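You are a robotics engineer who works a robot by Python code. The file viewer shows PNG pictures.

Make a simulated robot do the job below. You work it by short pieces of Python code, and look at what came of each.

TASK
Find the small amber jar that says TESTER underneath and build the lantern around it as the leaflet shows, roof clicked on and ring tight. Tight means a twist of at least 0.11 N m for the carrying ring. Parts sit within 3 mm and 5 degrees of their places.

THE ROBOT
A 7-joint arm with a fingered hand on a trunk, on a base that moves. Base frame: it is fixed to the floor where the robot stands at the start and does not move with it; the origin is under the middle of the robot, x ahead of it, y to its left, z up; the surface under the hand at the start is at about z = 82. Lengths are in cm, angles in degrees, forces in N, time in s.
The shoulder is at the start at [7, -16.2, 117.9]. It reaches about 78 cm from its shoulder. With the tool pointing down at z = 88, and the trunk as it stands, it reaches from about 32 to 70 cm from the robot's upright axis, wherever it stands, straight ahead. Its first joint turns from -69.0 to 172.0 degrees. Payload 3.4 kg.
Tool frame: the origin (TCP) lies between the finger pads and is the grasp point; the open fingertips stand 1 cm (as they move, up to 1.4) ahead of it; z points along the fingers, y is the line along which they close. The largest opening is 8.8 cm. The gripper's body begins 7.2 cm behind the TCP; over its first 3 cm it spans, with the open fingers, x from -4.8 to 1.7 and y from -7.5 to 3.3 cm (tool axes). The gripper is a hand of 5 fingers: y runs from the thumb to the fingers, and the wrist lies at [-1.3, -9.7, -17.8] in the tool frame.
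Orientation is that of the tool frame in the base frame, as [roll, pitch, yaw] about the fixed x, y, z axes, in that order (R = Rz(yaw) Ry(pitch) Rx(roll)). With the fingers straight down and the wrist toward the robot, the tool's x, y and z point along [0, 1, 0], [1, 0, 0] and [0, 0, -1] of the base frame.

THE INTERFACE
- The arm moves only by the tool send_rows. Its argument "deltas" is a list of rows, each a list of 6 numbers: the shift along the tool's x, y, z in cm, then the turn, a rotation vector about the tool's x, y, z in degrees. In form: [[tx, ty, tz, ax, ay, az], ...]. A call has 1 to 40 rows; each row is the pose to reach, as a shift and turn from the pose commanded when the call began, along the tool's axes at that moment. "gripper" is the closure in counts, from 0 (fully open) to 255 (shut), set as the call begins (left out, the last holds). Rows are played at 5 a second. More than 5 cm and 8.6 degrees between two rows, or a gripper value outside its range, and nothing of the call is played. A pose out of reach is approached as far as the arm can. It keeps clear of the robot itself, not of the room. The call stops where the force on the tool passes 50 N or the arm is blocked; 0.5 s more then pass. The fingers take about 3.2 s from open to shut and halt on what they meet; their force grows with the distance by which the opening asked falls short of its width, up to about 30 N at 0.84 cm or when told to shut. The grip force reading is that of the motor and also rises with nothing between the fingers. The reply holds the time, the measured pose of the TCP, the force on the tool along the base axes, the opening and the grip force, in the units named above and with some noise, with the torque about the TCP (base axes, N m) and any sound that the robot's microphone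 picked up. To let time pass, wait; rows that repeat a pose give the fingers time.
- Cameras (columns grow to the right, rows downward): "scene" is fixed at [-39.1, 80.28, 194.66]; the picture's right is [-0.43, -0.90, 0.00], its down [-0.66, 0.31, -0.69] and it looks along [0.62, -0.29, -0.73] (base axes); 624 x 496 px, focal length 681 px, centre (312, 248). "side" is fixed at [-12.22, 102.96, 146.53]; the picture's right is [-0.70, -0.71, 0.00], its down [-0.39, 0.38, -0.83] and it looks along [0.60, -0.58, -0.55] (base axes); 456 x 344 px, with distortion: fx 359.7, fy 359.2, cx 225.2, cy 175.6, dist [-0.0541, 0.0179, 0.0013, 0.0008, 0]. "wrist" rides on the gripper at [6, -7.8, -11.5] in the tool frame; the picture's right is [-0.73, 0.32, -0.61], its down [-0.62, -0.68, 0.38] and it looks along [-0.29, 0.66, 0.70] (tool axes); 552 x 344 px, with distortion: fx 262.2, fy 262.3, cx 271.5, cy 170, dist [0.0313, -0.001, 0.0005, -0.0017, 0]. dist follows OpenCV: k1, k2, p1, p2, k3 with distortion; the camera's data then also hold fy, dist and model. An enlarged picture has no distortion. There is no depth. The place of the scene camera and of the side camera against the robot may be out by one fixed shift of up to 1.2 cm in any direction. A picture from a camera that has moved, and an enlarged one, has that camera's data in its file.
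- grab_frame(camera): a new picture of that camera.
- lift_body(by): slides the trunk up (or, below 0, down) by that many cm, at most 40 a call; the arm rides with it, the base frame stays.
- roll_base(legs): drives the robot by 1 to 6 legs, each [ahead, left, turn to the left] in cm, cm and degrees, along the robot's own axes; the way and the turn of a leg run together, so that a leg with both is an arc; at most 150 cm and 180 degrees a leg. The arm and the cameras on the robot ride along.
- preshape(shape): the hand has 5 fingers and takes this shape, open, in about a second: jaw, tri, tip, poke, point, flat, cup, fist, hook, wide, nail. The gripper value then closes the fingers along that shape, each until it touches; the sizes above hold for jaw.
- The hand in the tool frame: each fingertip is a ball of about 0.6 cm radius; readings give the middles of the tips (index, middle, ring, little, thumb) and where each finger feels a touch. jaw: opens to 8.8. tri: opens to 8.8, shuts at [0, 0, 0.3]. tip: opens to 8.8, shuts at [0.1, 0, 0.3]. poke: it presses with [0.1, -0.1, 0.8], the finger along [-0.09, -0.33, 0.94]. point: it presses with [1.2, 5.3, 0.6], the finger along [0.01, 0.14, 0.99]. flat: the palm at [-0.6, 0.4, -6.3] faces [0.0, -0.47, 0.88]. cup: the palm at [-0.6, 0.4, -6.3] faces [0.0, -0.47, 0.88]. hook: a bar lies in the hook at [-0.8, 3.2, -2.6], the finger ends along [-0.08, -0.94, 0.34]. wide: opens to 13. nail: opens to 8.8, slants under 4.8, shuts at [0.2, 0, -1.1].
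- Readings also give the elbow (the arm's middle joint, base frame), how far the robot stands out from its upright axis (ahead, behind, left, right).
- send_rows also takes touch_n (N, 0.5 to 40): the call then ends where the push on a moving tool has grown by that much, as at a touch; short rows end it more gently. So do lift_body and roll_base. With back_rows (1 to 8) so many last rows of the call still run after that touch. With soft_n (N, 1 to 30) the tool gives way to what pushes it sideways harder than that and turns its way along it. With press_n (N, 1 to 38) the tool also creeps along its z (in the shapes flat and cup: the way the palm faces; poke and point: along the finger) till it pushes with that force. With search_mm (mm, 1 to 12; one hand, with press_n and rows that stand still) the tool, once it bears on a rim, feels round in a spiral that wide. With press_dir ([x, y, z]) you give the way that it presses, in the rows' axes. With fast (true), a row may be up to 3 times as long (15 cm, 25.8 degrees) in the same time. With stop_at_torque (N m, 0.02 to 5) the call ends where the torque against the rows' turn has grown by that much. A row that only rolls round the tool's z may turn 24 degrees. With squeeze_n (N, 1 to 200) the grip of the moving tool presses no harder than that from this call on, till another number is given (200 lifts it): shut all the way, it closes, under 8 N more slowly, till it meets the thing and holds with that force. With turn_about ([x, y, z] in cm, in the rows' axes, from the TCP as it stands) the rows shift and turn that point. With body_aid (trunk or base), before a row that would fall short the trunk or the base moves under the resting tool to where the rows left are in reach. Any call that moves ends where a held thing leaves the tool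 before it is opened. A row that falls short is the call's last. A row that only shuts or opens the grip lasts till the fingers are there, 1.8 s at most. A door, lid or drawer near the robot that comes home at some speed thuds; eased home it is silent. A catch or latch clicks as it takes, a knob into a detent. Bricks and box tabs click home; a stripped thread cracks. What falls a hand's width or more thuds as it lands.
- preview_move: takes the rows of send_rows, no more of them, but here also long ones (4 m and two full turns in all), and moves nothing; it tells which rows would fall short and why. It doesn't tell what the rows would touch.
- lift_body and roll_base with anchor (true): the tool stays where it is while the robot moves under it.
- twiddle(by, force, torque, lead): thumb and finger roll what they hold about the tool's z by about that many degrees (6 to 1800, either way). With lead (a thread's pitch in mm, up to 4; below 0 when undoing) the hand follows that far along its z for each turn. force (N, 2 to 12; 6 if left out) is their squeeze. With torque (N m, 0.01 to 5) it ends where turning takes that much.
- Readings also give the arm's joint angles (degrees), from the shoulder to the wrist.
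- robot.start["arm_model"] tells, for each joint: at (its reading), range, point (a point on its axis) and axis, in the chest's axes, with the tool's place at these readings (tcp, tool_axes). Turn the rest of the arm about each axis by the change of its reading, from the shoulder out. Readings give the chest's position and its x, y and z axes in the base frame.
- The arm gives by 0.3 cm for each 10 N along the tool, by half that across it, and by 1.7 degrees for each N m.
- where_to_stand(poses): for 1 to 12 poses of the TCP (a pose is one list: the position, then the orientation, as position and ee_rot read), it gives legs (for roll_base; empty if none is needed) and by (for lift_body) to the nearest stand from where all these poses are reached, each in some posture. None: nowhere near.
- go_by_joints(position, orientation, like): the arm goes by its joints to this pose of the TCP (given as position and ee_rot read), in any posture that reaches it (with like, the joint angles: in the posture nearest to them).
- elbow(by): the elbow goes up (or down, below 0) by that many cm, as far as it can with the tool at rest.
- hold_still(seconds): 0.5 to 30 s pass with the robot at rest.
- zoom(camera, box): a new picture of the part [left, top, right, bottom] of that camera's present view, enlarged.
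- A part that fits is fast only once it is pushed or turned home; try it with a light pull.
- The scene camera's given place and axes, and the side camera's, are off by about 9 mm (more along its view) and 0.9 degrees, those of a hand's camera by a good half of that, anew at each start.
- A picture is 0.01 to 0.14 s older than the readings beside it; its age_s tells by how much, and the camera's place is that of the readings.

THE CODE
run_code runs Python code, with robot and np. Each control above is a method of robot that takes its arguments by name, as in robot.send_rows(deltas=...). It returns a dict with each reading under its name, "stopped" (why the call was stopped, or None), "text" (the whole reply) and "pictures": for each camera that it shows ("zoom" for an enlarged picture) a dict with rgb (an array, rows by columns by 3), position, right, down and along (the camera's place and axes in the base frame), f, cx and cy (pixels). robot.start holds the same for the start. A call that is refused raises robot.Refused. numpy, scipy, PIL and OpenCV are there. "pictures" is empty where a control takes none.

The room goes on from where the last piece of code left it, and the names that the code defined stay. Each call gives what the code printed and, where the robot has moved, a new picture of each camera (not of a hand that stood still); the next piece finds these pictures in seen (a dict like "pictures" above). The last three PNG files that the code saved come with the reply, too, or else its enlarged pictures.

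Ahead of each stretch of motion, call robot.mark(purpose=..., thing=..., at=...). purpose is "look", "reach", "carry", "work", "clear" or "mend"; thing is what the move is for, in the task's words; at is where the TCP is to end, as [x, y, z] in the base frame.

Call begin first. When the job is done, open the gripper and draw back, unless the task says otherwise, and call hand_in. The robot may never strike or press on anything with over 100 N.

Request:
begin()

```text
The code runs in /workdir/runs/start0.
t: 0.0
position: [57.54, -4.64, 113.8]
ee_rot: [-179.9, 0.0, 90.1]
ft_force: [0.9, -0.3, 0.0]
ft_torque: [-0.01, 0.02, 0.05]
opening: 8.77
finger_force: 0.3
shape: jaw
fingertips: [[0.49, 4.91, 0.24], [-0.98, 5.0, 0.3], [-2.29, 4.96, -0.02], [-3.65, 4.82, -1.55], [0.03, -4.96, 0.06]]
joint angles: [109.8, 27.5, -91.7, 91.0, 74.4, -80.8, 65.0]
elbow: [33.94, -27.85, 127.45]
trunk travel left (down, up): [-66.5, 27.5]
robot x, y, heading: [-0.06, -0.16, 0.2]
stands out: [63.9, 26.1, 26.1, 34.3]
chest position: [0.14, -0.21, 117.92]
chest axes: [[1.0, 0.0, -0.0011], [0.0, 1.0, 0.0012], [0.0011, -0.0012, 1.0]]
at 0 s; pictures: scene, wrist, side
```

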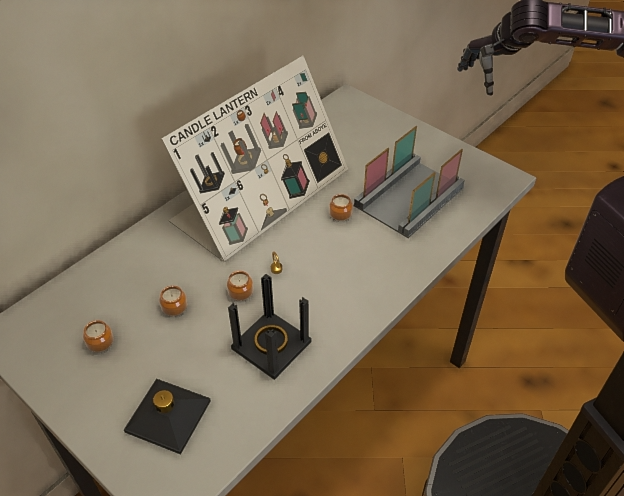

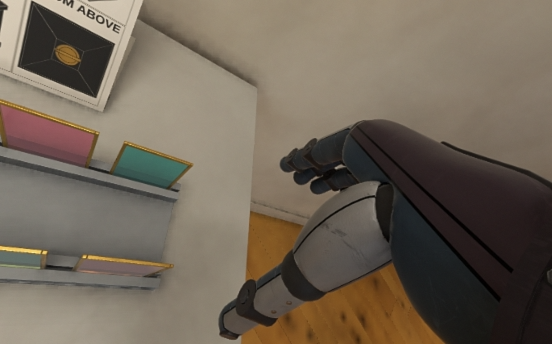

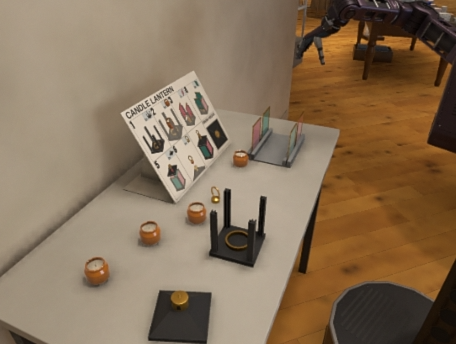

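```python
from PIL import Image
import cv2
def Z(cam, box, name=None):
    r = robot.zoom(camera=cam, box=box)
    p = r['pictures']['zoom']
    if name: Image.fromarray(p['rgb']).save(name)
    return p
p=Z('scene',[155,50,355,265],'a.png'); print(p['rgb'].shape, {k:v for k,v in p.items() if k!='rgb'})
Z('scene',[165,100,275,200],'b.png')
Z('scene',[240,60,340,160],'c.png')
print(robot.start.keys()); print(robot.start['arm_model'])
```

```text
(496, 624, 3) {'position': array([-39.1 ,  80.28, 194.66]), 'right': array([-0.4274, -0.9041,  0.    ]), 'down': array([-0.6566,  0.3104, -0.6873]), 'along': array([ 0.6214, -0.2938, -0.7263]), 'f': 1571.9, 'cx': 443.5, 'cy': 456.8, 'age_s': 0.056}
dict_keys(['stopped', 'text', 't', 'position', 'ee_rot', 'ft_force', 'ft_torque', 'opening', 'finger_force', 'shape', 'fingertips', 'joint angles', 'elbow', 'trunk travel left (down, up)', 'robot x, y, heading', 'stands out', 'chest position', 'chest axes', 'pictures', 'arm_model'])
{'at': [109.8, 27.54, -91.71, 90.99, 74.41, -80.81, 64.97], 'range': [[-66.0, 170.0], [-23.0, 147.0], [-147.0, 147.0], [2.0, 144.0], [-164.0, 164.0], [-81.0, 81.0], [-172.0, 172.0]], 'point': [[6.88, -9.37, 0.02], [6.88, -16.02, 0.03], [14.6, -20.3, 2.82], [33.91, -27.77, 9.72], [39.9, -21.57, 11.61], [47.54, -5.7, 13.79], [50.86, -5.71, 9.4]], 'axis': [[0.0, -1.0, 0.0012], [0.3397, -0.0011, -0.9405], [0.8339, -0.4621, 0.3018], [-0.3266, 0.0276, 0.9447], [0.4304, 0.8943, 0.1227], [0.7228, -0.4228, 0.5467], [0.6026, -0.0018, -0.7981]], 'slides': [False, False, False, False, False, False, False], 'tcp': [57.25, -4.47, -3.99], 'tool_axes': [[0.0009, 1.0, -0.0016], [1.0, -0.0008, 0.001], [0.001, -0.0016, -1.0]]}
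at 0 s; pictures: a.png, b.png, c.png
```

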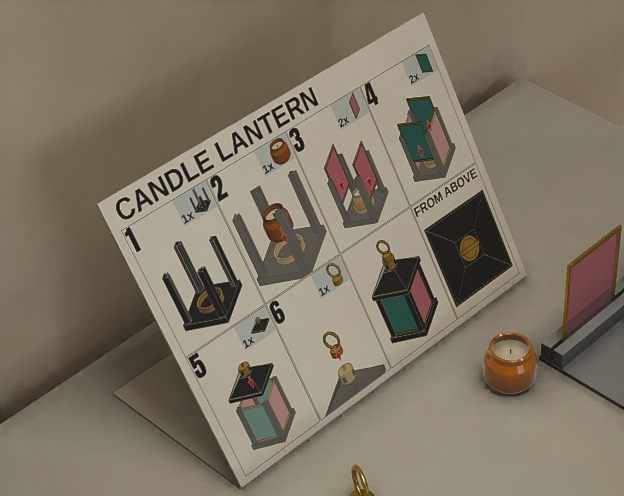

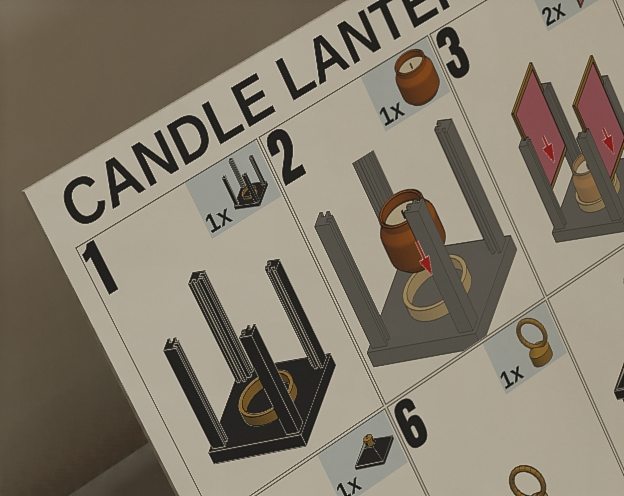

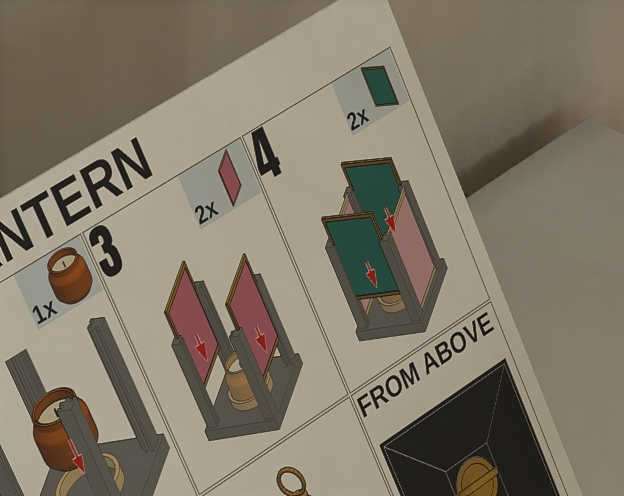

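```python
Z('scene',[195,160,300,260],'a.png')
Z('scene',[260,115,355,210],'b.png')
Z('scene',[215,265,330,385],'c.png')
```

```text
at 0 s; pictures: a.png, b.png, c.png
```

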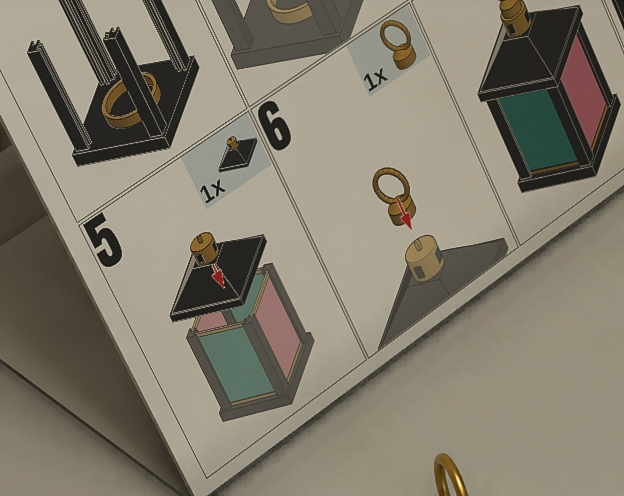

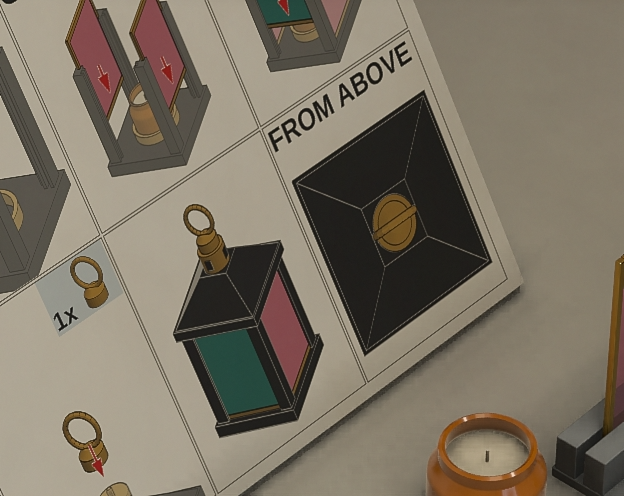

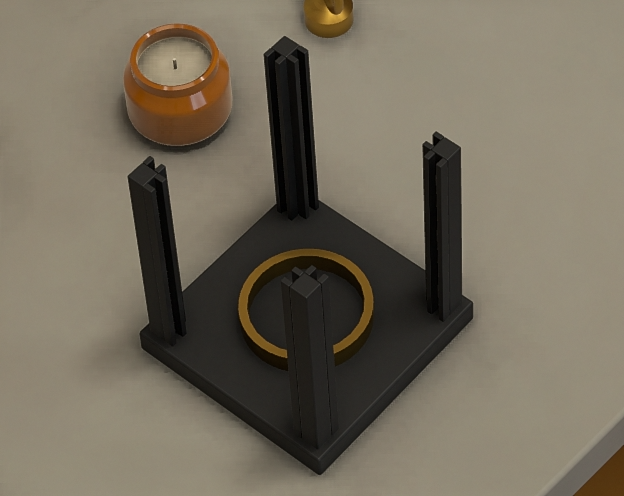

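```python
Z('scene',[345,115,475,245],'a.png')
Z('scene',[115,370,220,460],'b.png')
Z('scene',[215,235,315,315],'c.png')
```

```text
at 0 s; pictures: a.png, b.png, c.png
```

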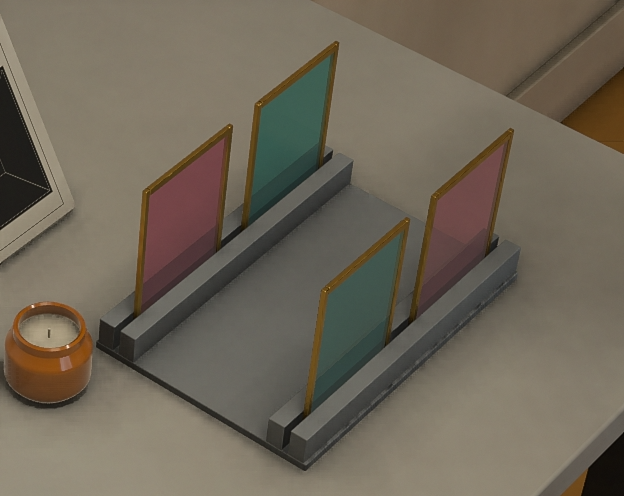

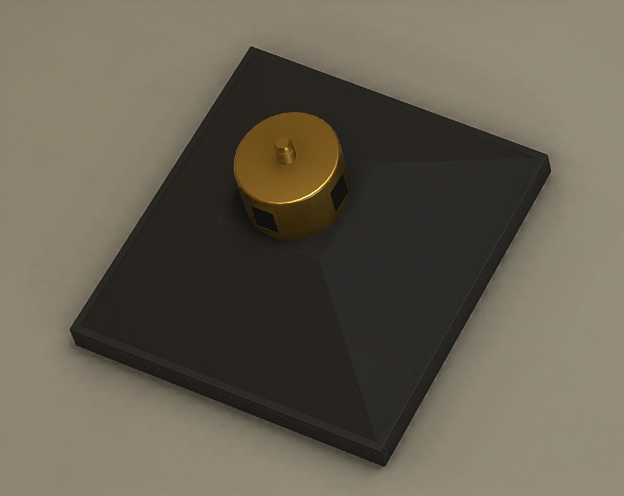

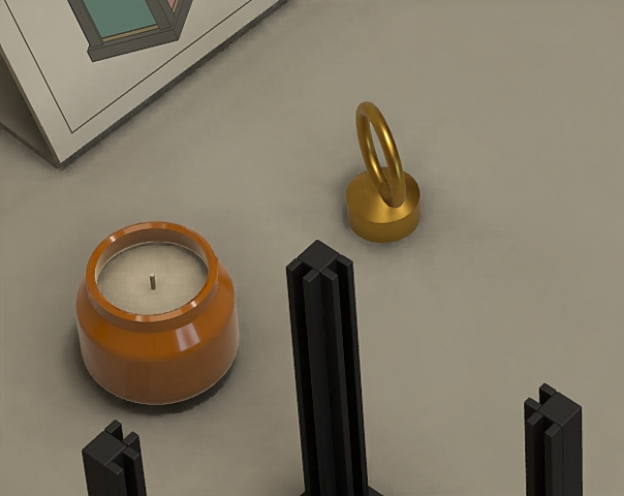

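```python
Z('side',[225,95,315,175],'a.png')
Z('side',[140,280,225,344],'b.png')
Z('side',[180,175,280,275],'c.png')
```

```text
at 0 s; pictures: a.png, b.png, c.png
```

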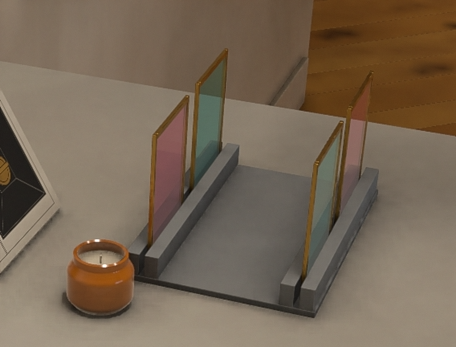

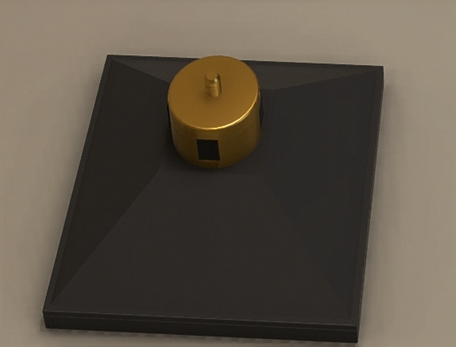

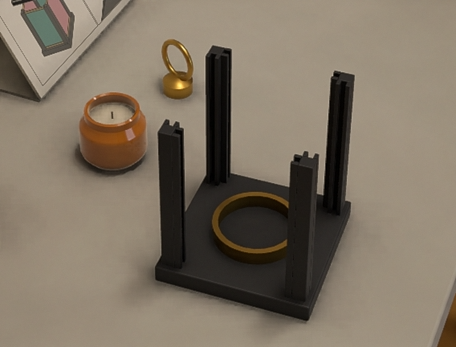

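```python
np.set_printoptions(precision=2, suppress=True, linewidth=150)
def ray(p,u,v):
    if 'dist' in p and p.get('dist') is not None:
        K=np.array([[p['f'],0,p['cx']],[0,p.get('fy',p['f']),p['cy']],[0,0,1]])
        x,y=cv2.undistortPoints(np.array([[[u,v]]],float),K,np.array(p['dist'],float))[0,0]
    else:
        x,y=(u-p['cx'])/p['f'],(v-p['cy'])/p.get('fy',p['f'])
    d=np.array(p['right'])*x+np.array(p['down'])*y+np.array(p['along'])
    return np.array(p['position'],float), d/np.linalg.norm(d)
def hit(p,u,v,z):
    o,d=ray(p,u,v); return o+d*(z-o[2])/d[2]
def tri(*rs):
    A=np.zeros((3,3));b=np.zeros(3)
    for o,d in rs:
        M=np.eye(3)-np.outer(d,d);A+=M;b+=M@o
    X=np.linalg.solve(A,b)
    return X,[round(float(np.linalg.norm(np.cross(X-o,d))),2) for o,d in rs]
def proj(p,X):
    X=np.atleast_2d(X)-np.array(p['position'])
    c=np.stack([X@np.array(p['right']),X@np.array(p['down']),X@np.array(p['along'])],1)
    K=np.array([[p['f'],0,p['cx']],[0,p.get('fy',p['f']),p['cy']],[0,0,1]])
    dist=np.array(p['dist'],float) if p.get('dist') is not None else np.zeros(5)
    return cv2.projectPoints(c,np.zeros(3),np.zeros(3),K,dist)[0][:,0]
sb=Z('scene',[215,265,330,385]); db=Z('side',[180,175,280,275])
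sp=Z('scene',[345,115,475,245]); dp=Z('side',[225,95,315,175])
sr=Z('scene',[115,370,220,460]); dr=Z('side',[140,280,225,344])
sg=Z('scene',[215,235,315,315])
print({k:v for k,v in db.items() if k!='rgb'})
for n,a,b in [('post far',(sb,286,46),(db,220,48)),('post right',(sb,447,146),(db,346,74)),('post left',(sb,142,175),(db,167,127)),('post near',(sb,306,286),(db,305,163)),
 ('base near top',(sb,321,459),(db,309,308)),('base left top',(sb,141,333),(db,156,266)),('base right top',(sb,473,303),(db,351,202)),('base near bot',(sb,321,475),(db,309,320)),
 ('pinkA L',(sp,145,192),(dp,153,135)),('pinkA R',(sp,231,124),(dp,187,95)),('greenA L',(sp,257,103),(dp,197,83)),('greenA R',(sp,337,41),(dp,226,48)),
 ('greenB L',(sp,323,289),(dp,316,162)),('greenB R',(sp,408,218),(dp,341,121)),('pinkB L',(sp,433,196),(dp,349,108)),('pinkB R',(sp,513,128),(dp,372,71)),
 ('rack corner',(sp,305,470),(dp,314,317)),
 ('roof c1',(sr,251,46),(dr,107,55)),('roof c2',(sr,548,154),(dr,383,66)),('roof c3',(sr,384,451),(dr,358,326)),('roof c4',(sr,71,329),(dr,43,312)),('stud',(sr,283,143),(dr,212,76)),
 ('ring top',(sg,368,103),(db,174,39)),('wick',(sg,153,275),(db,112,112))]:
    print(n,*tri(ray(*a),ray(*b)))
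```

```text
{'position': array([-12.22, 102.96, 146.53]), 'right': array([-0.7 , -0.71,  0.  ]), 'down': array([-0.39,  0.38, -0.83]), 'along': array([ 0.6 , -0.58, -0.55]), 'f': 1240.6, 'cx': 211.4, 'cy': 1.9, 'age_s': 0.087}
post far [41.43 51.08 94.69] [1.57, 1.57]
post right [32.77 46.97 94.8 ] [1.51, 1.51]
post left [37.52 59.82 94.4 ] [1.43, 1.43]
post near [28.74 55.66 94.25] [1.48, 1.48]
base near top [27.29 56.17 82.58] [1.64, 1.64]
base left top [37.88 60.92 82.13] [1.56, 1.56]
base right top [32.17 46.02 82.67] [1.66, 1.66]
base near bot [27.08 56.31 81.65] [1.62, 1.62]
pinkA L [63.77 16.86 93.25] [1.7, 1.7]
pinkA R [67.02  9.02 93.34] [1.79, 1.79]
greenA L [68.04  6.56 93.4 ] [1.83, 1.83]
greenA R [71.33 -1.25 93.42] [1.87, 1.87]
greenB L [51.   12.28 93.88] [1.77, 1.77]
greenB R [54.49  4.26 93.59] [1.8, 1.8]
pinkB L [55.42  1.92 93.71] [1.82, 1.82]
pinkB R [58.86 -6.15 93.58] [1.88, 1.88]
rack corner [48.89 13.29 81.23] [1.85, 1.85]
roof c1 [37.6  76.46 81.13] [1.52, 1.52]
roof c2 [28.34 68.8  82.21] [1.57, 1.57]
roof c3 [20.15 77.35 82.68] [1.53, 1.53]
roof c4 [29.31 85.1  81.54] [1.51, 1.51]
stud [28.95 76.88 87.96] [1.47, 1.47]
ring top [54.19 44.23 85.9 ] [1.79, 1.79]
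wick [51.45 53.54 84.43] [1.61, 1.61]
at 0 s; pictures: 018_zoom.png, 019_zoom.png, 020_zoom.png
```

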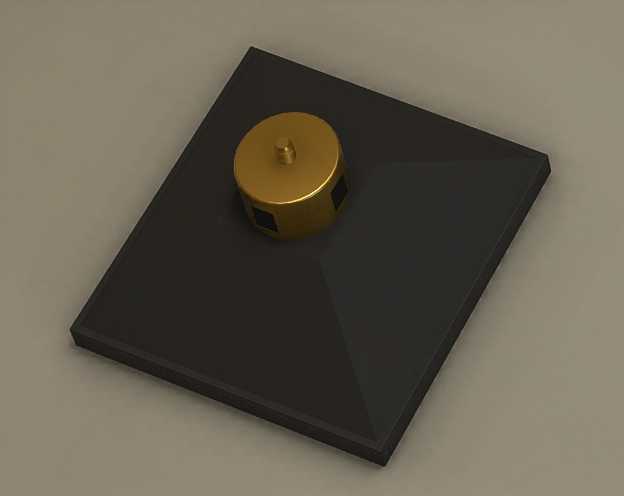

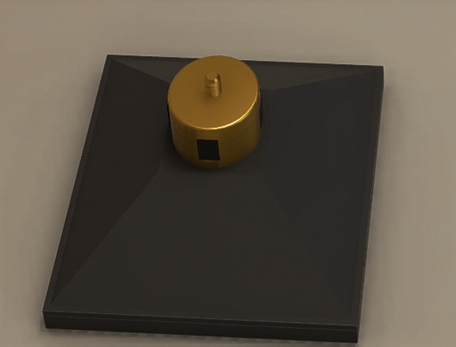

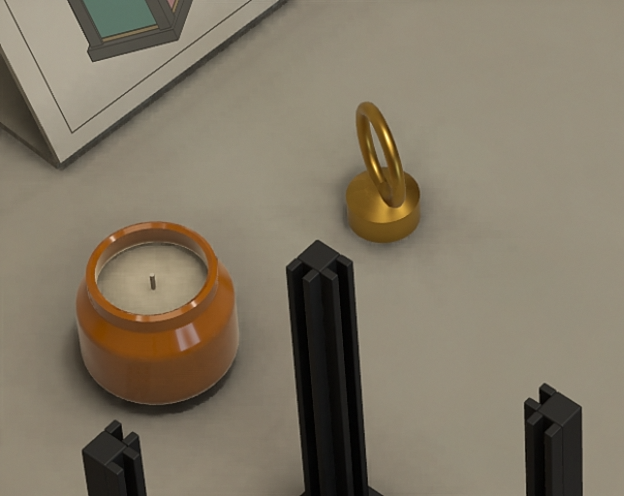

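```python
sh=Z('scene',[445,0,565,105],'a.png'); dh=Z('side',[285,0,365,70],'b.png')
w1=Z('wrist',[0,80,220,310],'c.png')
r=robot.grab_frame(camera='wrist'); print(r.keys()); print(r['text']); 
w0=r['pictures']['wrist']; print({k:v for k,v in w0.items() if k!='rgb'})
for i in range(4):
    r=robot.grab_frame(camera='wrist'); p=r['pictures']['wrist']; print(list(p['position']),list(p['along']), r.get('position'))
```

```text
dict_keys(['stopped', 'text', 'taken', 'pictures'])
taken
{'position': array([ 49.71,   1.06, 125.14]), 'right': array([ 0.32, -0.73,  0.61]), 'down': array([-0.68, -0.62, -0.38]), 'along': array([ 0.66, -0.29, -0.7 ]), 'f': 262.2, 'cx': 271.5, 'cy': 170.0, 'fy': 262.3, 'dist': array([ 0.03, -0.  ,  0.  , -0.  ,  0.  ]), 'model': 'radial', 'age_s': 0.016}
[np.float64(49.71), np.float64(1.06), np.float64(125.14)] [np.float64(0.6558), np.float64(-0.29), np.float64(-0.697)] None
[np.float64(49.71), np.float64(1.06), np.float64(125.14)] [np.float64(0.6558), np.float64(-0.29), np.float64(-0.697)] None
[np.float64(49.71), np.float64(1.06), np.float64(125.14)] [np.float64(0.6558), np.float64(-0.29), np.float64(-0.697)] None
[np.float64(49.71), np.float64(1.06), np.float64(125.14)] [np.float64(0.6558), np.float64(-0.29), np.float64(-0.697)] None
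at 0 s; pictures: a.png, b.png, c.png
```

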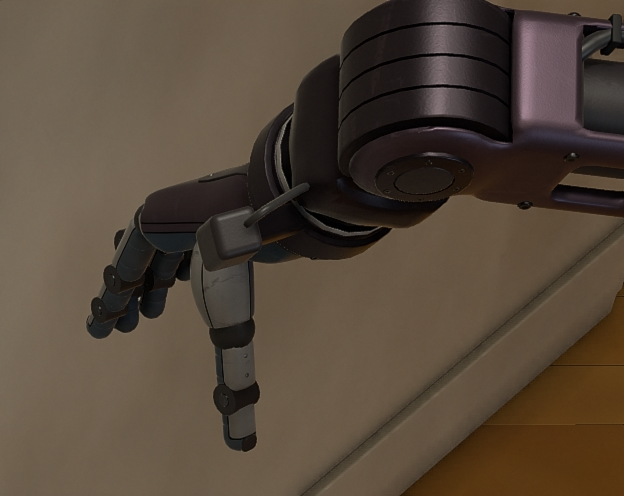

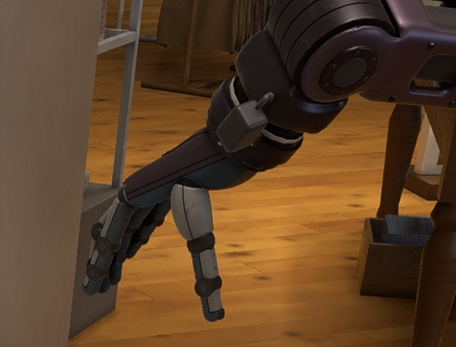

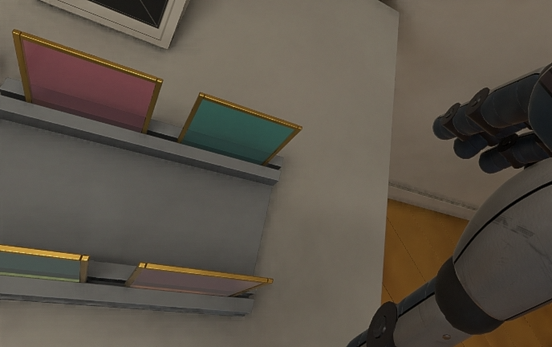

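```python
sj12=Z('scene',[70,270,200,365],'a.png'); dj=Z('side',[70,190,215,295],'b.png'); sj4=Z('scene',[290,165,394,248],'c.png')
```

```text
at 0 s; pictures: a.png, b.png, c.png
```

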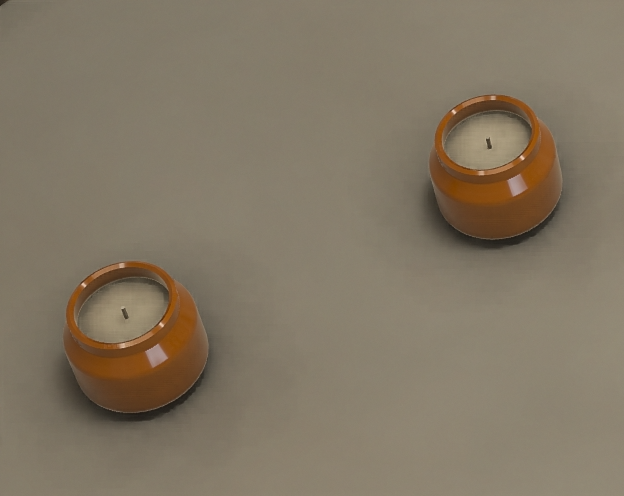

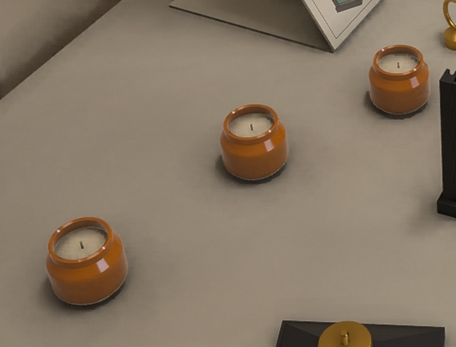

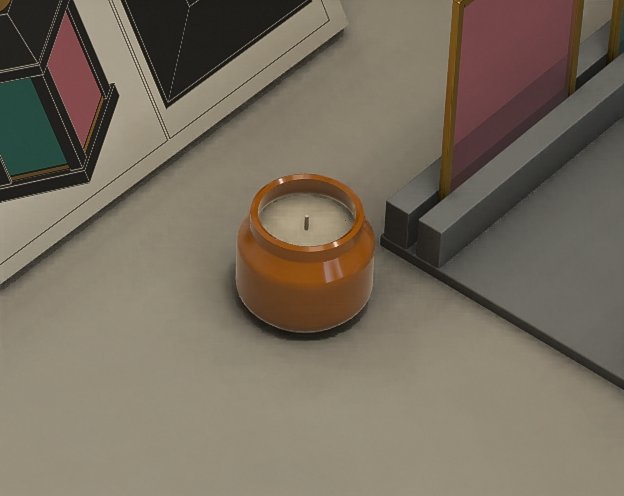

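```python
def mont(ps,name,cols=2,scale=1):
    ims=[p['rgb'] if isinstance(p,dict) else p for p in ps]
    H=max(i.shape[0] for i in ims);W=max(i.shape[1] for i in ims)
    rows=(len(ims)+cols-1)//cols
    M=np.zeros((H*rows,W*cols,3),np.uint8)
    for k,i in enumerate(ims): M[(k//cols)*H:(k//cols)*H+i.shape[0],(k%cols)*W:(k%cols)*W+i.shape[1]]=i
    Image.fromarray(M).save(name)
def up(p,name,s=2):
    q=dict(p); q['rgb']=cv2.resize(p['rgb'],None,fx=s,fy=s,interpolation=cv2.INTER_CUBIC)
    q['f']=p['f']*s; q['cx']=(p['cx']+.5)*s-.5; q['cy']=(p['cy']+.5)*s-.5
    if 'fy' in p: q['fy']=p['fy']*s
    if name: Image.fromarray(q['rgb']).save(name)
    return q
dl=up(Z('side',[110,60,345,210]),'a.png')
st=up(Z('scene',[290,45,545,245]),'b.png')
w2=up(Z('wrist',[0,30,270,200]),'c.png')
```

```text
at 0 s; pictures: a.png, b.png, c.png
```

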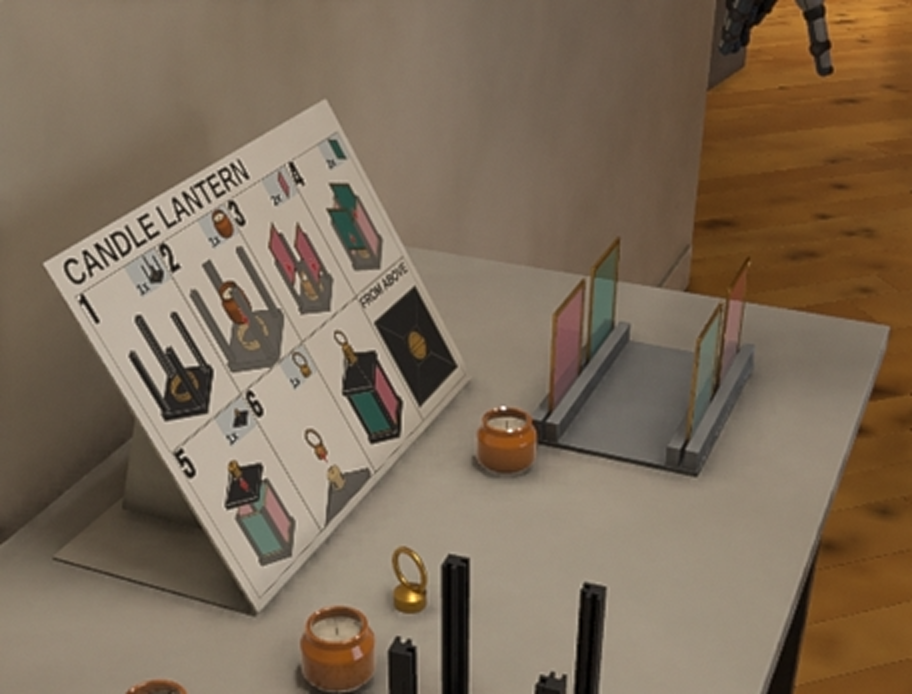

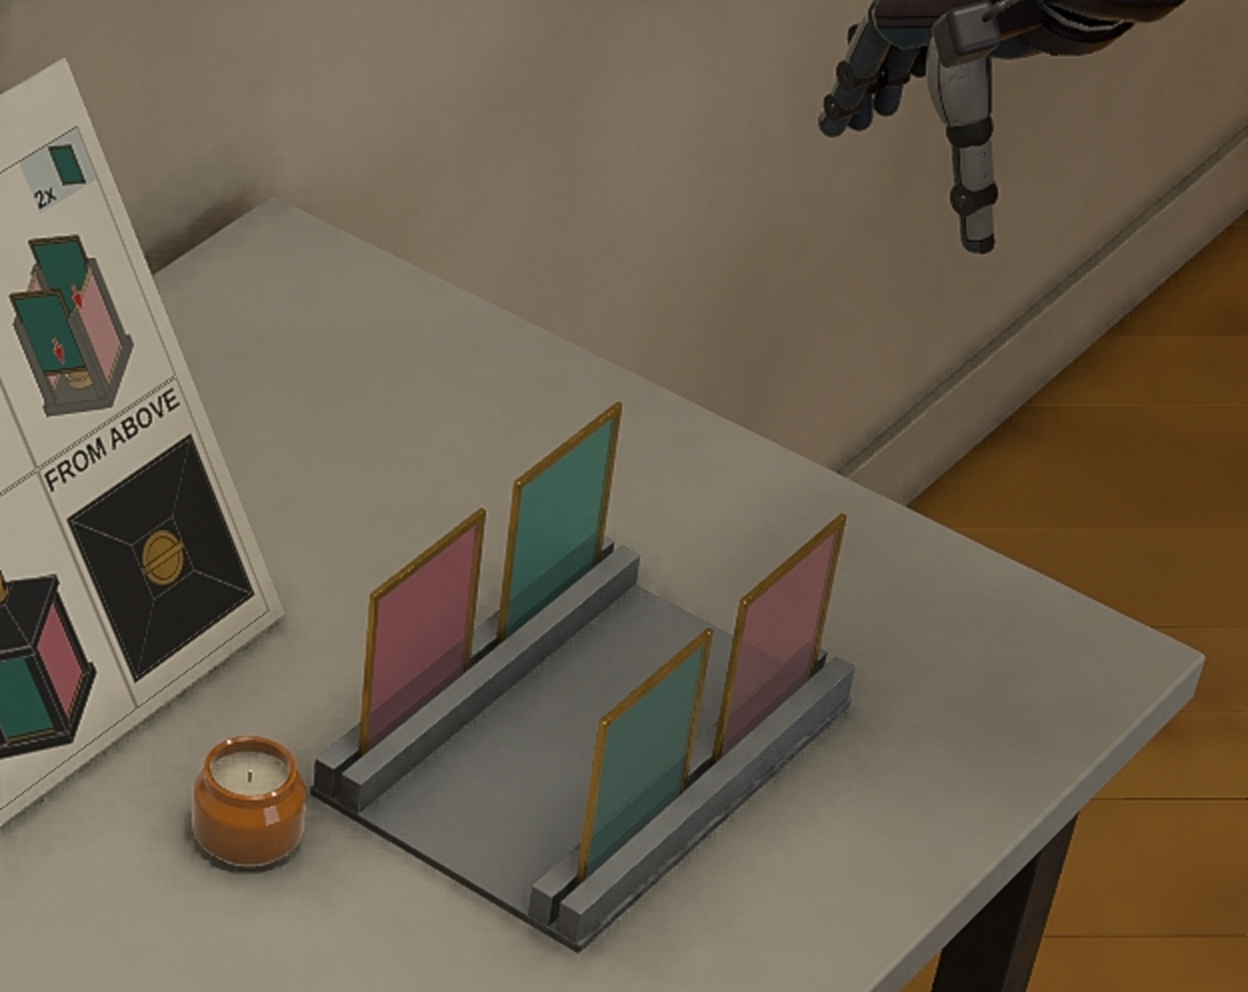

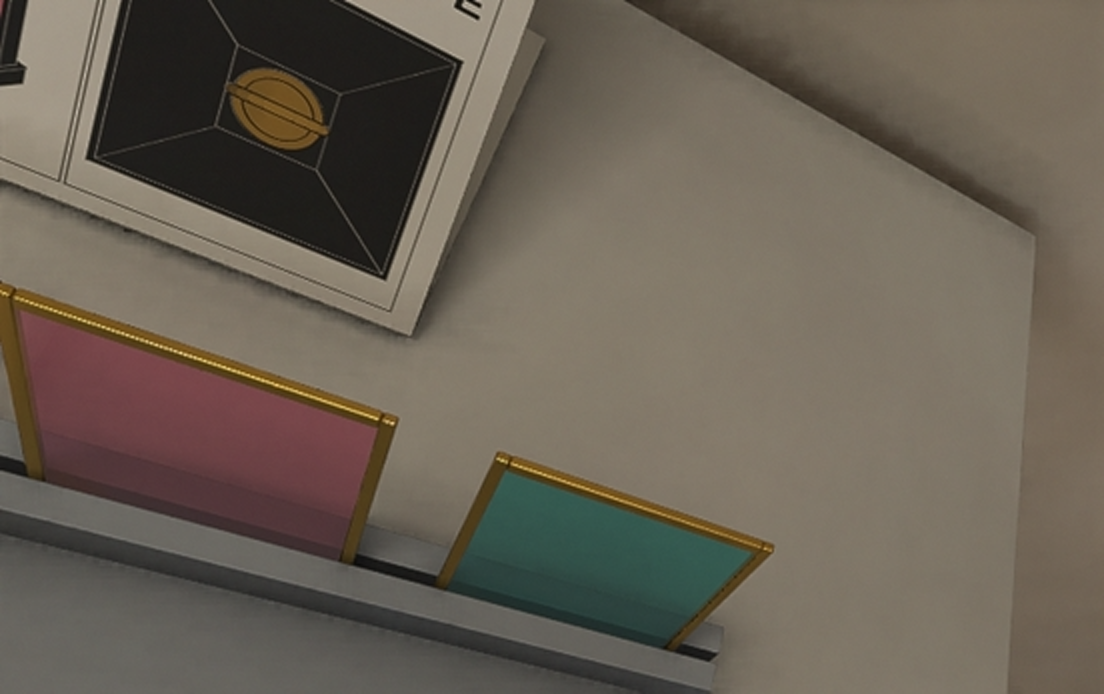

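```python
from scipy.spatial.transform import Rotation as Rot
from scipy.optimize import least_squares
sl=Z('scene',[155,50,355,265])
def Rm(e): return Rot.from_euler('xyz',e,degrees=True).as_matrix()
CAL={'scene':np.zeros(6),'side':np.zeros(6),'wrist':np.zeros(6)}
def camname(p):
    if np.allclose(p['position'],[-39.1,80.28,194.66],atol=.1): return 'scene'
    if np.allclose(p['position'],[-12.22,102.96,146.53],atol=.1): return 'side'
    return 'wrist'
def C(p,cal=None):
    c=(cal or CAL)[camname(p)]
    A=np.stack([p['right'],p['down'],p['along']],1)
    q=dict(p); q['position']=np.array(p['position'])+A@c[:3]
    B=A@Rot.from_rotvec(np.radians(c[3:])).as_matrix()
    q['right'],q['down'],q['along']=B.T
    return q
def pj(p,X):
    d=X-p['position']; z=d@p['along']
    return np.array([d@p['right']/z*p['f']+p['cx'], d@p['down']/z*p.get('fy',p['f'])+p['cy']])
OBS={
'postF':[(sb,286,46),(db,220,48)],'postR':[(sb,447,146),(db,346,74)],'postL':[(sb,142,175),(db,167,127)],'postN':[(sb,306,286),(db,305,163)],
'baseN':[(sb,321,459),(db,309,308)],'baseL':[(sb,141,333),(db,156,266)],'baseR':[(sb,473,303),(db,351,202)],'baseNb':[(sb,321,475),(db,309,320)],
'pAL':[(sp,146,192),(dp,154,135),(w2,5,290)],'pAR':[(sp,230,125),(dp,186,96),(w2,390,419)],'gAL':[(sp,258,103),(dp,198,83),(w2,503,458)],'gAR':[(sp,336,43),(dp,226,49),(w2,767,547)],
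'gBL':[(sp,324,289),(dp,316,162)],'gBR':[(sp,407,220),(dp,341,122),(w1,85,258)],'pBL':[(sp,434,196),(dp,349,108),(w1,143,265)],'pBR':[(sp,512,130),(dp,372,72),(w1,269,280)],
'rackc':[(sp,305,470),(dp,314,317)],
'r1':[(sr,251,46),(dr,107,55)],'r2':[(sr,548,154),(dr,383,66)],'r3':[(sr,384,451),(dr,358,326)],'r4':[(sr,71,329),(dr,43,312)],'stud':[(sr,283,143),(dr,212,76)],
'ringtop':[(sg,368,105),(db,174,41)],'w3':[(sg,153,275),(db,112,112)],'w1':[(sj12,124,308),(dj,81,242)],'w2':[(sj12,488,139),(dj,251,124)],'w4':[(sj4,307,217),(dp,100,256)],
'lTL':[(sl,98,203),(dl,45,263)],'lTR':[(sl,422,13),(dl,325,99)],'lBL':[(sl,241,487),(dl,258,611)],'lBR':[(sl,526,274),(dl,470,377),(w2,413,335)],
'sq1':[(st,190,435),(dl,416,286),(w2,462,61)],'sq2':[(st,253,593),(dl,458,365),(w2,385,279)],'sq3':[(st,137,681),(dl,419,406),(w2,86,158)],
'tNR':[(st,1204,655),(dl,890,327)],'tFR':[(st,276,197),(w2,1035,236)],
'thumb0':[(sh,240,435),(dh,213,312)],'index0':[(sh,99,326),(dh,91,286),(w1,445,127)],
}
P0=np.array(robot.start['position']);R0=Rm(robot.start['ee_rot']);ft=np.array(robot.start['fingertips'])
KNOWN={'thumb0':(P0+R0@ft[4],.2),'index0':(P0+R0@ft[0],.2)}
LEVEL=[['postF','postR','postL','postN'],['baseN','baseL','baseR'],['pAL','pAR','gAL','gAR','gBL','gBR','pBL','pBR'],['r1','r2','r3','r4'],['w1','w2','w3','w4'],['tNR','tFR','rackc','baseNb']]
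PT={}
def BA(verbose=True):
    global CAL
    names=list(OBS)
    x0=np.concatenate([CAL['scene'],CAL['side'],CAL['wrist']]+[PT[n] if n in PT else (tri(*[ray(C(o[0]),o[1],o[2]) for o in OBS[n]])[0] if len(OBS[n])>1 else KNOWN[n][0]) for n in names])
    pics={id(o[0]):o[0] for n in names for o in OBS[n]}
    def f(x,rep=False):
        cal={'scene':x[:6],'side':x[6:12],'wrist':x[12:18]}
        P=dict(zip(names,x[18:].reshape(-1,3)))
        cp={k:C(p,cal) for k,p in pics.items()}
        res=[x[:3]/1.0,x[3:6]/.7,x[6:9]/1.0,x[9:12]/.7,x[12:15]/.35,x[15:18]/.35]
        for n in names:
            for o in OBS[n]:
                q=cp[id(o[0])]; e=pj(q,P[n])-np.array(o[1:3])
                s=1.2
                if camname(o[0])=='wrist': s=np.hypot(1.2,.04*q['f']/np.linalg.norm(P[n]-q['position']))
                res.append(e/s)
                if rep and np.linalg.norm(e/s)>2: print('  res',n,camname(o[0]),e)
            if n in KNOWN:
                res.append((P[n]-KNOWN[n][0])/KNOWN[n][1])
                if rep: print('  known',n,P[n]-KNOWN[n][0])
        for L in LEVEL:
            z=np.array([P[n][2] for n in L]); res.append((z-z.mean())/.02)
        res.append([(P['tNR'][2]-TZ[0])/TZ[1]])
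        return np.concatenate(res)
    s=least_squares(f,x0,loss='soft_l1',f_scale=2,max_nfev=30)
    x=s.x; CAL={'scene':x[:6],'side':x[6:12],'wrist':x[12:18]}; PT.update(dict(zip(names,x[18:].reshape(-1,3))))
    f(x,True); print(CAL, s.cost)
TZ=(82,.5)
def camname(p):
    x=p['position']
    if abs(x[0]+39.1)<.1 and abs(x[2]-194.66)<.1: return 'scene'
    if abs(x[0]+12.22)<.1 and abs(x[2]-146.53)<.1: return 'side'
    return 'wrist'
BA()
for n,v in PT.items(): print(n,v)
```

```text
res postN side [ 2.91 -1.48]
  res ringtop side [-2.82 -2.5 ]
  known thumb0 [-0.07 -0.13 -0.13]
  known index0 [ 0.02 -0.    0.  ]
{'scene': array([ 0.68, -0.3 , -0.41, -0.65,  0.09,  0.13]), 'side': array([-0.41, -1.1 ,  0.68,  0.28, -0.17, -0.04]), 'wrist': array([-0.16, -0.66, -0.35, -0.27, -0.23, -0.15])} 25.671654862088666
postF [41.04 51.11 95.35]
postR [32.52 46.89 95.35]
postL [36.89 59.88 95.35]
postN [28.17 55.72 95.35]
baseN [27.18 55.92 83.06]
baseL [37.35 60.9  83.06]
baseR [32.07 45.8  83.06]
baseNb [27.1  55.99 81.88]
pAL [62.75 17.34 94.26]
pAR [65.91  9.85 94.27]
gAL [67.01  7.15 94.27]
gAR [70.14 -0.33 94.27]
gBL [50.72 12.27 94.27]
gBR [53.81  4.76 94.26]
pBL [54.98  2.08 94.26]
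pBR [58.08 -5.43 94.27]
rackc [48.46 13.44 81.87]
r1 [36.65 76.42 82.7 ]
r2 [28.2  68.55 82.7 ]
r3 [20.3  76.94 82.7 ]
r4 [28.78 84.86 82.7 ]
stud [28.44 76.72 89.03]
ringtop [53.37 44.57 86.96]
w3 [50.27 53.87 85.92]
w1 [50.26 84.08 85.92]
w2 [52.4  67.93 85.92]
w4 [62.28 23.77 85.92]
lTL [ 73.61  59.63 108.46]
lTR [ 89.41  20.78 108.46]
lBL [59.49 54.17 82.51]
lBR [75.67 14.93 82.18]
sq1 [80.05 18.28 91.75]
sq2 [75.84 16.58 84.  ]
sq3 [72.37 24.95 84.03]
tNR [ 52.79 -26.28  81.87]
tFR [109.78  -2.37  81.88]
thumb0 [ 52.51  -4.75 113.62]
index0 [ 62.47  -4.14 113.55]
at 0 s; pictures: 035_zoom.png
```

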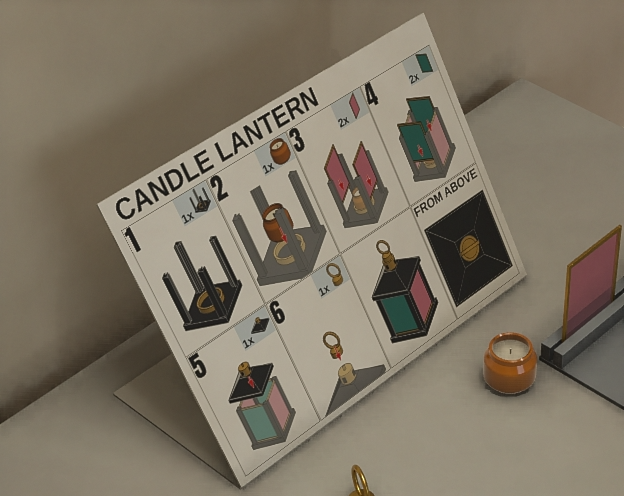

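```python
def circ(c,r,z,n=60):
    a=np.linspace(0,2*np.pi,n); return np.stack([c[0]+r*np.cos(a),c[1]+r*np.sin(a),np.full(n,z)],1)
def over(p,curves,name=None,s=2,col=(0,255,0)):
    q=up(C(p),None,s); im=q['rgb'].copy()
    for cv in curves:
        uv=proj(q,np.array(cv,float))
        if len(uv)==1: cv2.circle(im,tuple((uv[0]*16).astype(int)),48,col,1,cv2.LINE_AA,4)
        else: cv2.polylines(im,[(uv*16).astype(np.int32)],False,col,1,cv2.LINE_AA,4)
    if name: Image.fromarray(im).save(name)
    return im
T=81.88
j=PT['w3']; g=PT['ringtop']
over(sg,[circ(j,2.5,T+.3),circ(j,2.5,T+3.2),circ(j,2.0,T+4.5),circ(g,1.2,T),circ(g,1.2,T+1.2)],'a.png')
over(db,[circ(j,2.5,T+.3),circ(j,2.5,T+3.2),circ(j,2.0,T+4.5),circ(g,1.2,T),circ(g,1.2,T+1.2),circ([34.68,53.38],2.75,T+2.2)],'b.png')
s_=PT['stud']
over(dr,[circ(s_,1.7,88.2),circ(s_,1.7,86.0)],'c.png')
AM=robot.start['arm_model']
q0=np.array(AM['at']);QR=np.array(AM['range']);JP=np.array(AM['point']);JA=np.array(AM['axis']);JA/=np.linalg.norm(JA,axis=1)[:,None]
def rod(a,t):
    K=np.array([[0,-a[2],a[1]],[a[2],0,-a[0]],[-a[1],a[0],0]]);return np.eye(3)+np.sin(t)*K+(1-np.cos(t))*K@K
def FK(q):
    R=np.eye(3);t=np.zeros(3);pts=[];ax=[]
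    for i in range(7):
        pts.append(R@JP[i]+t);ax.append(R@JA[i])
        Ri=rod(JA[i],np.radians(q[i]-q0[i])); t=t+R@(JP[i]-Ri@JP[i]); R=R@Ri
    return R@np.array(AM['tcp'])+t, R@np.array(AM['tool_axes']).T, np.array(pts),np.array(ax)
def Rz(a): return Rot.from_euler('z',a,degrees=True).as_matrix()
def IK(P,R,stand,qi=None,it=80):
    # stand: x,y,heading,chest z
    Rc=Rz(stand[2]);p=Rc.T@(np.array(P)-[stand[0],stand[1],stand[3]]);Rt=Rc.T@R
    q=np.array(q0 if qi is None else qi,float);mid=QR.mean(1);half=(QR[:,1]-QR[:,0])/2
    for k in range(it):
        x,Rr,pts,ax=FK(q)
        e=np.concatenate([p-x,20*Rot.from_matrix(Rt@Rr.T).as_rotvec()])
        J=np.concatenate([np.cross(ax,x-pts).T,20*ax.T])
        Ji=J.T@np.linalg.inv(J@J.T+1.0*np.eye(6))
        n=np.linalg.norm(e); dq=Ji@(e*min(1,8/max(n,1e-9)))
        if k<it-10: dq+=(np.eye(7)-Ji@J)@(-.15*((q-mid)/half)**5*81/half)
        q=np.clip(q+np.degrees(dq),QR[:,0],QR[:,1])
    return q,n,Rc@pts[3]+[stand[0],stand[1],stand[3]]
def RD(psi,tilt=0,roll=0):
    # fingers down, closing line (thumb->fingers) at heading psi; tilt>0: fingers swing forward (toward +y tool)
    return Rz(psi)@np.array([[0,1,0],[1,0,0],[0,0,-1.]])@Rot.from_euler('x',-tilt,degrees=True).as_matrix()@Rot.from_euler('y',roll,degrees=True).as_matrix()
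print(IK(P0,R0,[0,0,0,117.9]))
TA=22.76
def uv(p): return (Rz(-TA)@np.array([p[0],p[1],0]))[:2]
def xy(u,v): return (Rz(TA)@np.array([u,v,0]))[:2]
for n in ['w1','w2','w3','w4','ringtop','stud','postF','postR','postL','postN','pAL','pAR','gAL','gAR','gBL','gBR','pBL','pBR','lTL','lTR','lBL','lBR','tNR','tFR']: print(n,uv(PT[n]))
```

```text
(array([ 125.14,   24.18, -115.46,   90.24,   88.2 ,  -63.76,   66.78]), np.float64(1.1238298403110232e-14), array([ 31.48, -26.31, 133.79]))
w1 [78.88 58.09]
w2 [74.6  42.37]
w3 [67.2  30.23]
w4 [66.63 -2.17]
ringtop [66.46 20.45]
stud [55.91 59.75]
postF [57.61 31.25]
postR [48.12 30.66]
postL [57.19 40.95]
postN [47.53 40.48]
pAL [64.57 -8.28]
pAR [ 64.58 -16.42]
gAL [ 64.56 -19.33]
gAR [ 64.55 -27.44]
gBL [51.52 -8.31]
gBR [ 51.47 -16.42]
pBL [ 51.51 -19.35]
pBR [ 51.45 -27.48]
lTL [90.95 26.51]
lTR [ 90.49 -15.43]
lBL [75.81 26.94]
lBR [ 75.56 -15.5 ]
tNR [ 38.51 -44.65]
tFR [100.31 -44.66]
at 0 s; pictures: a.png, b.png, c.png
```

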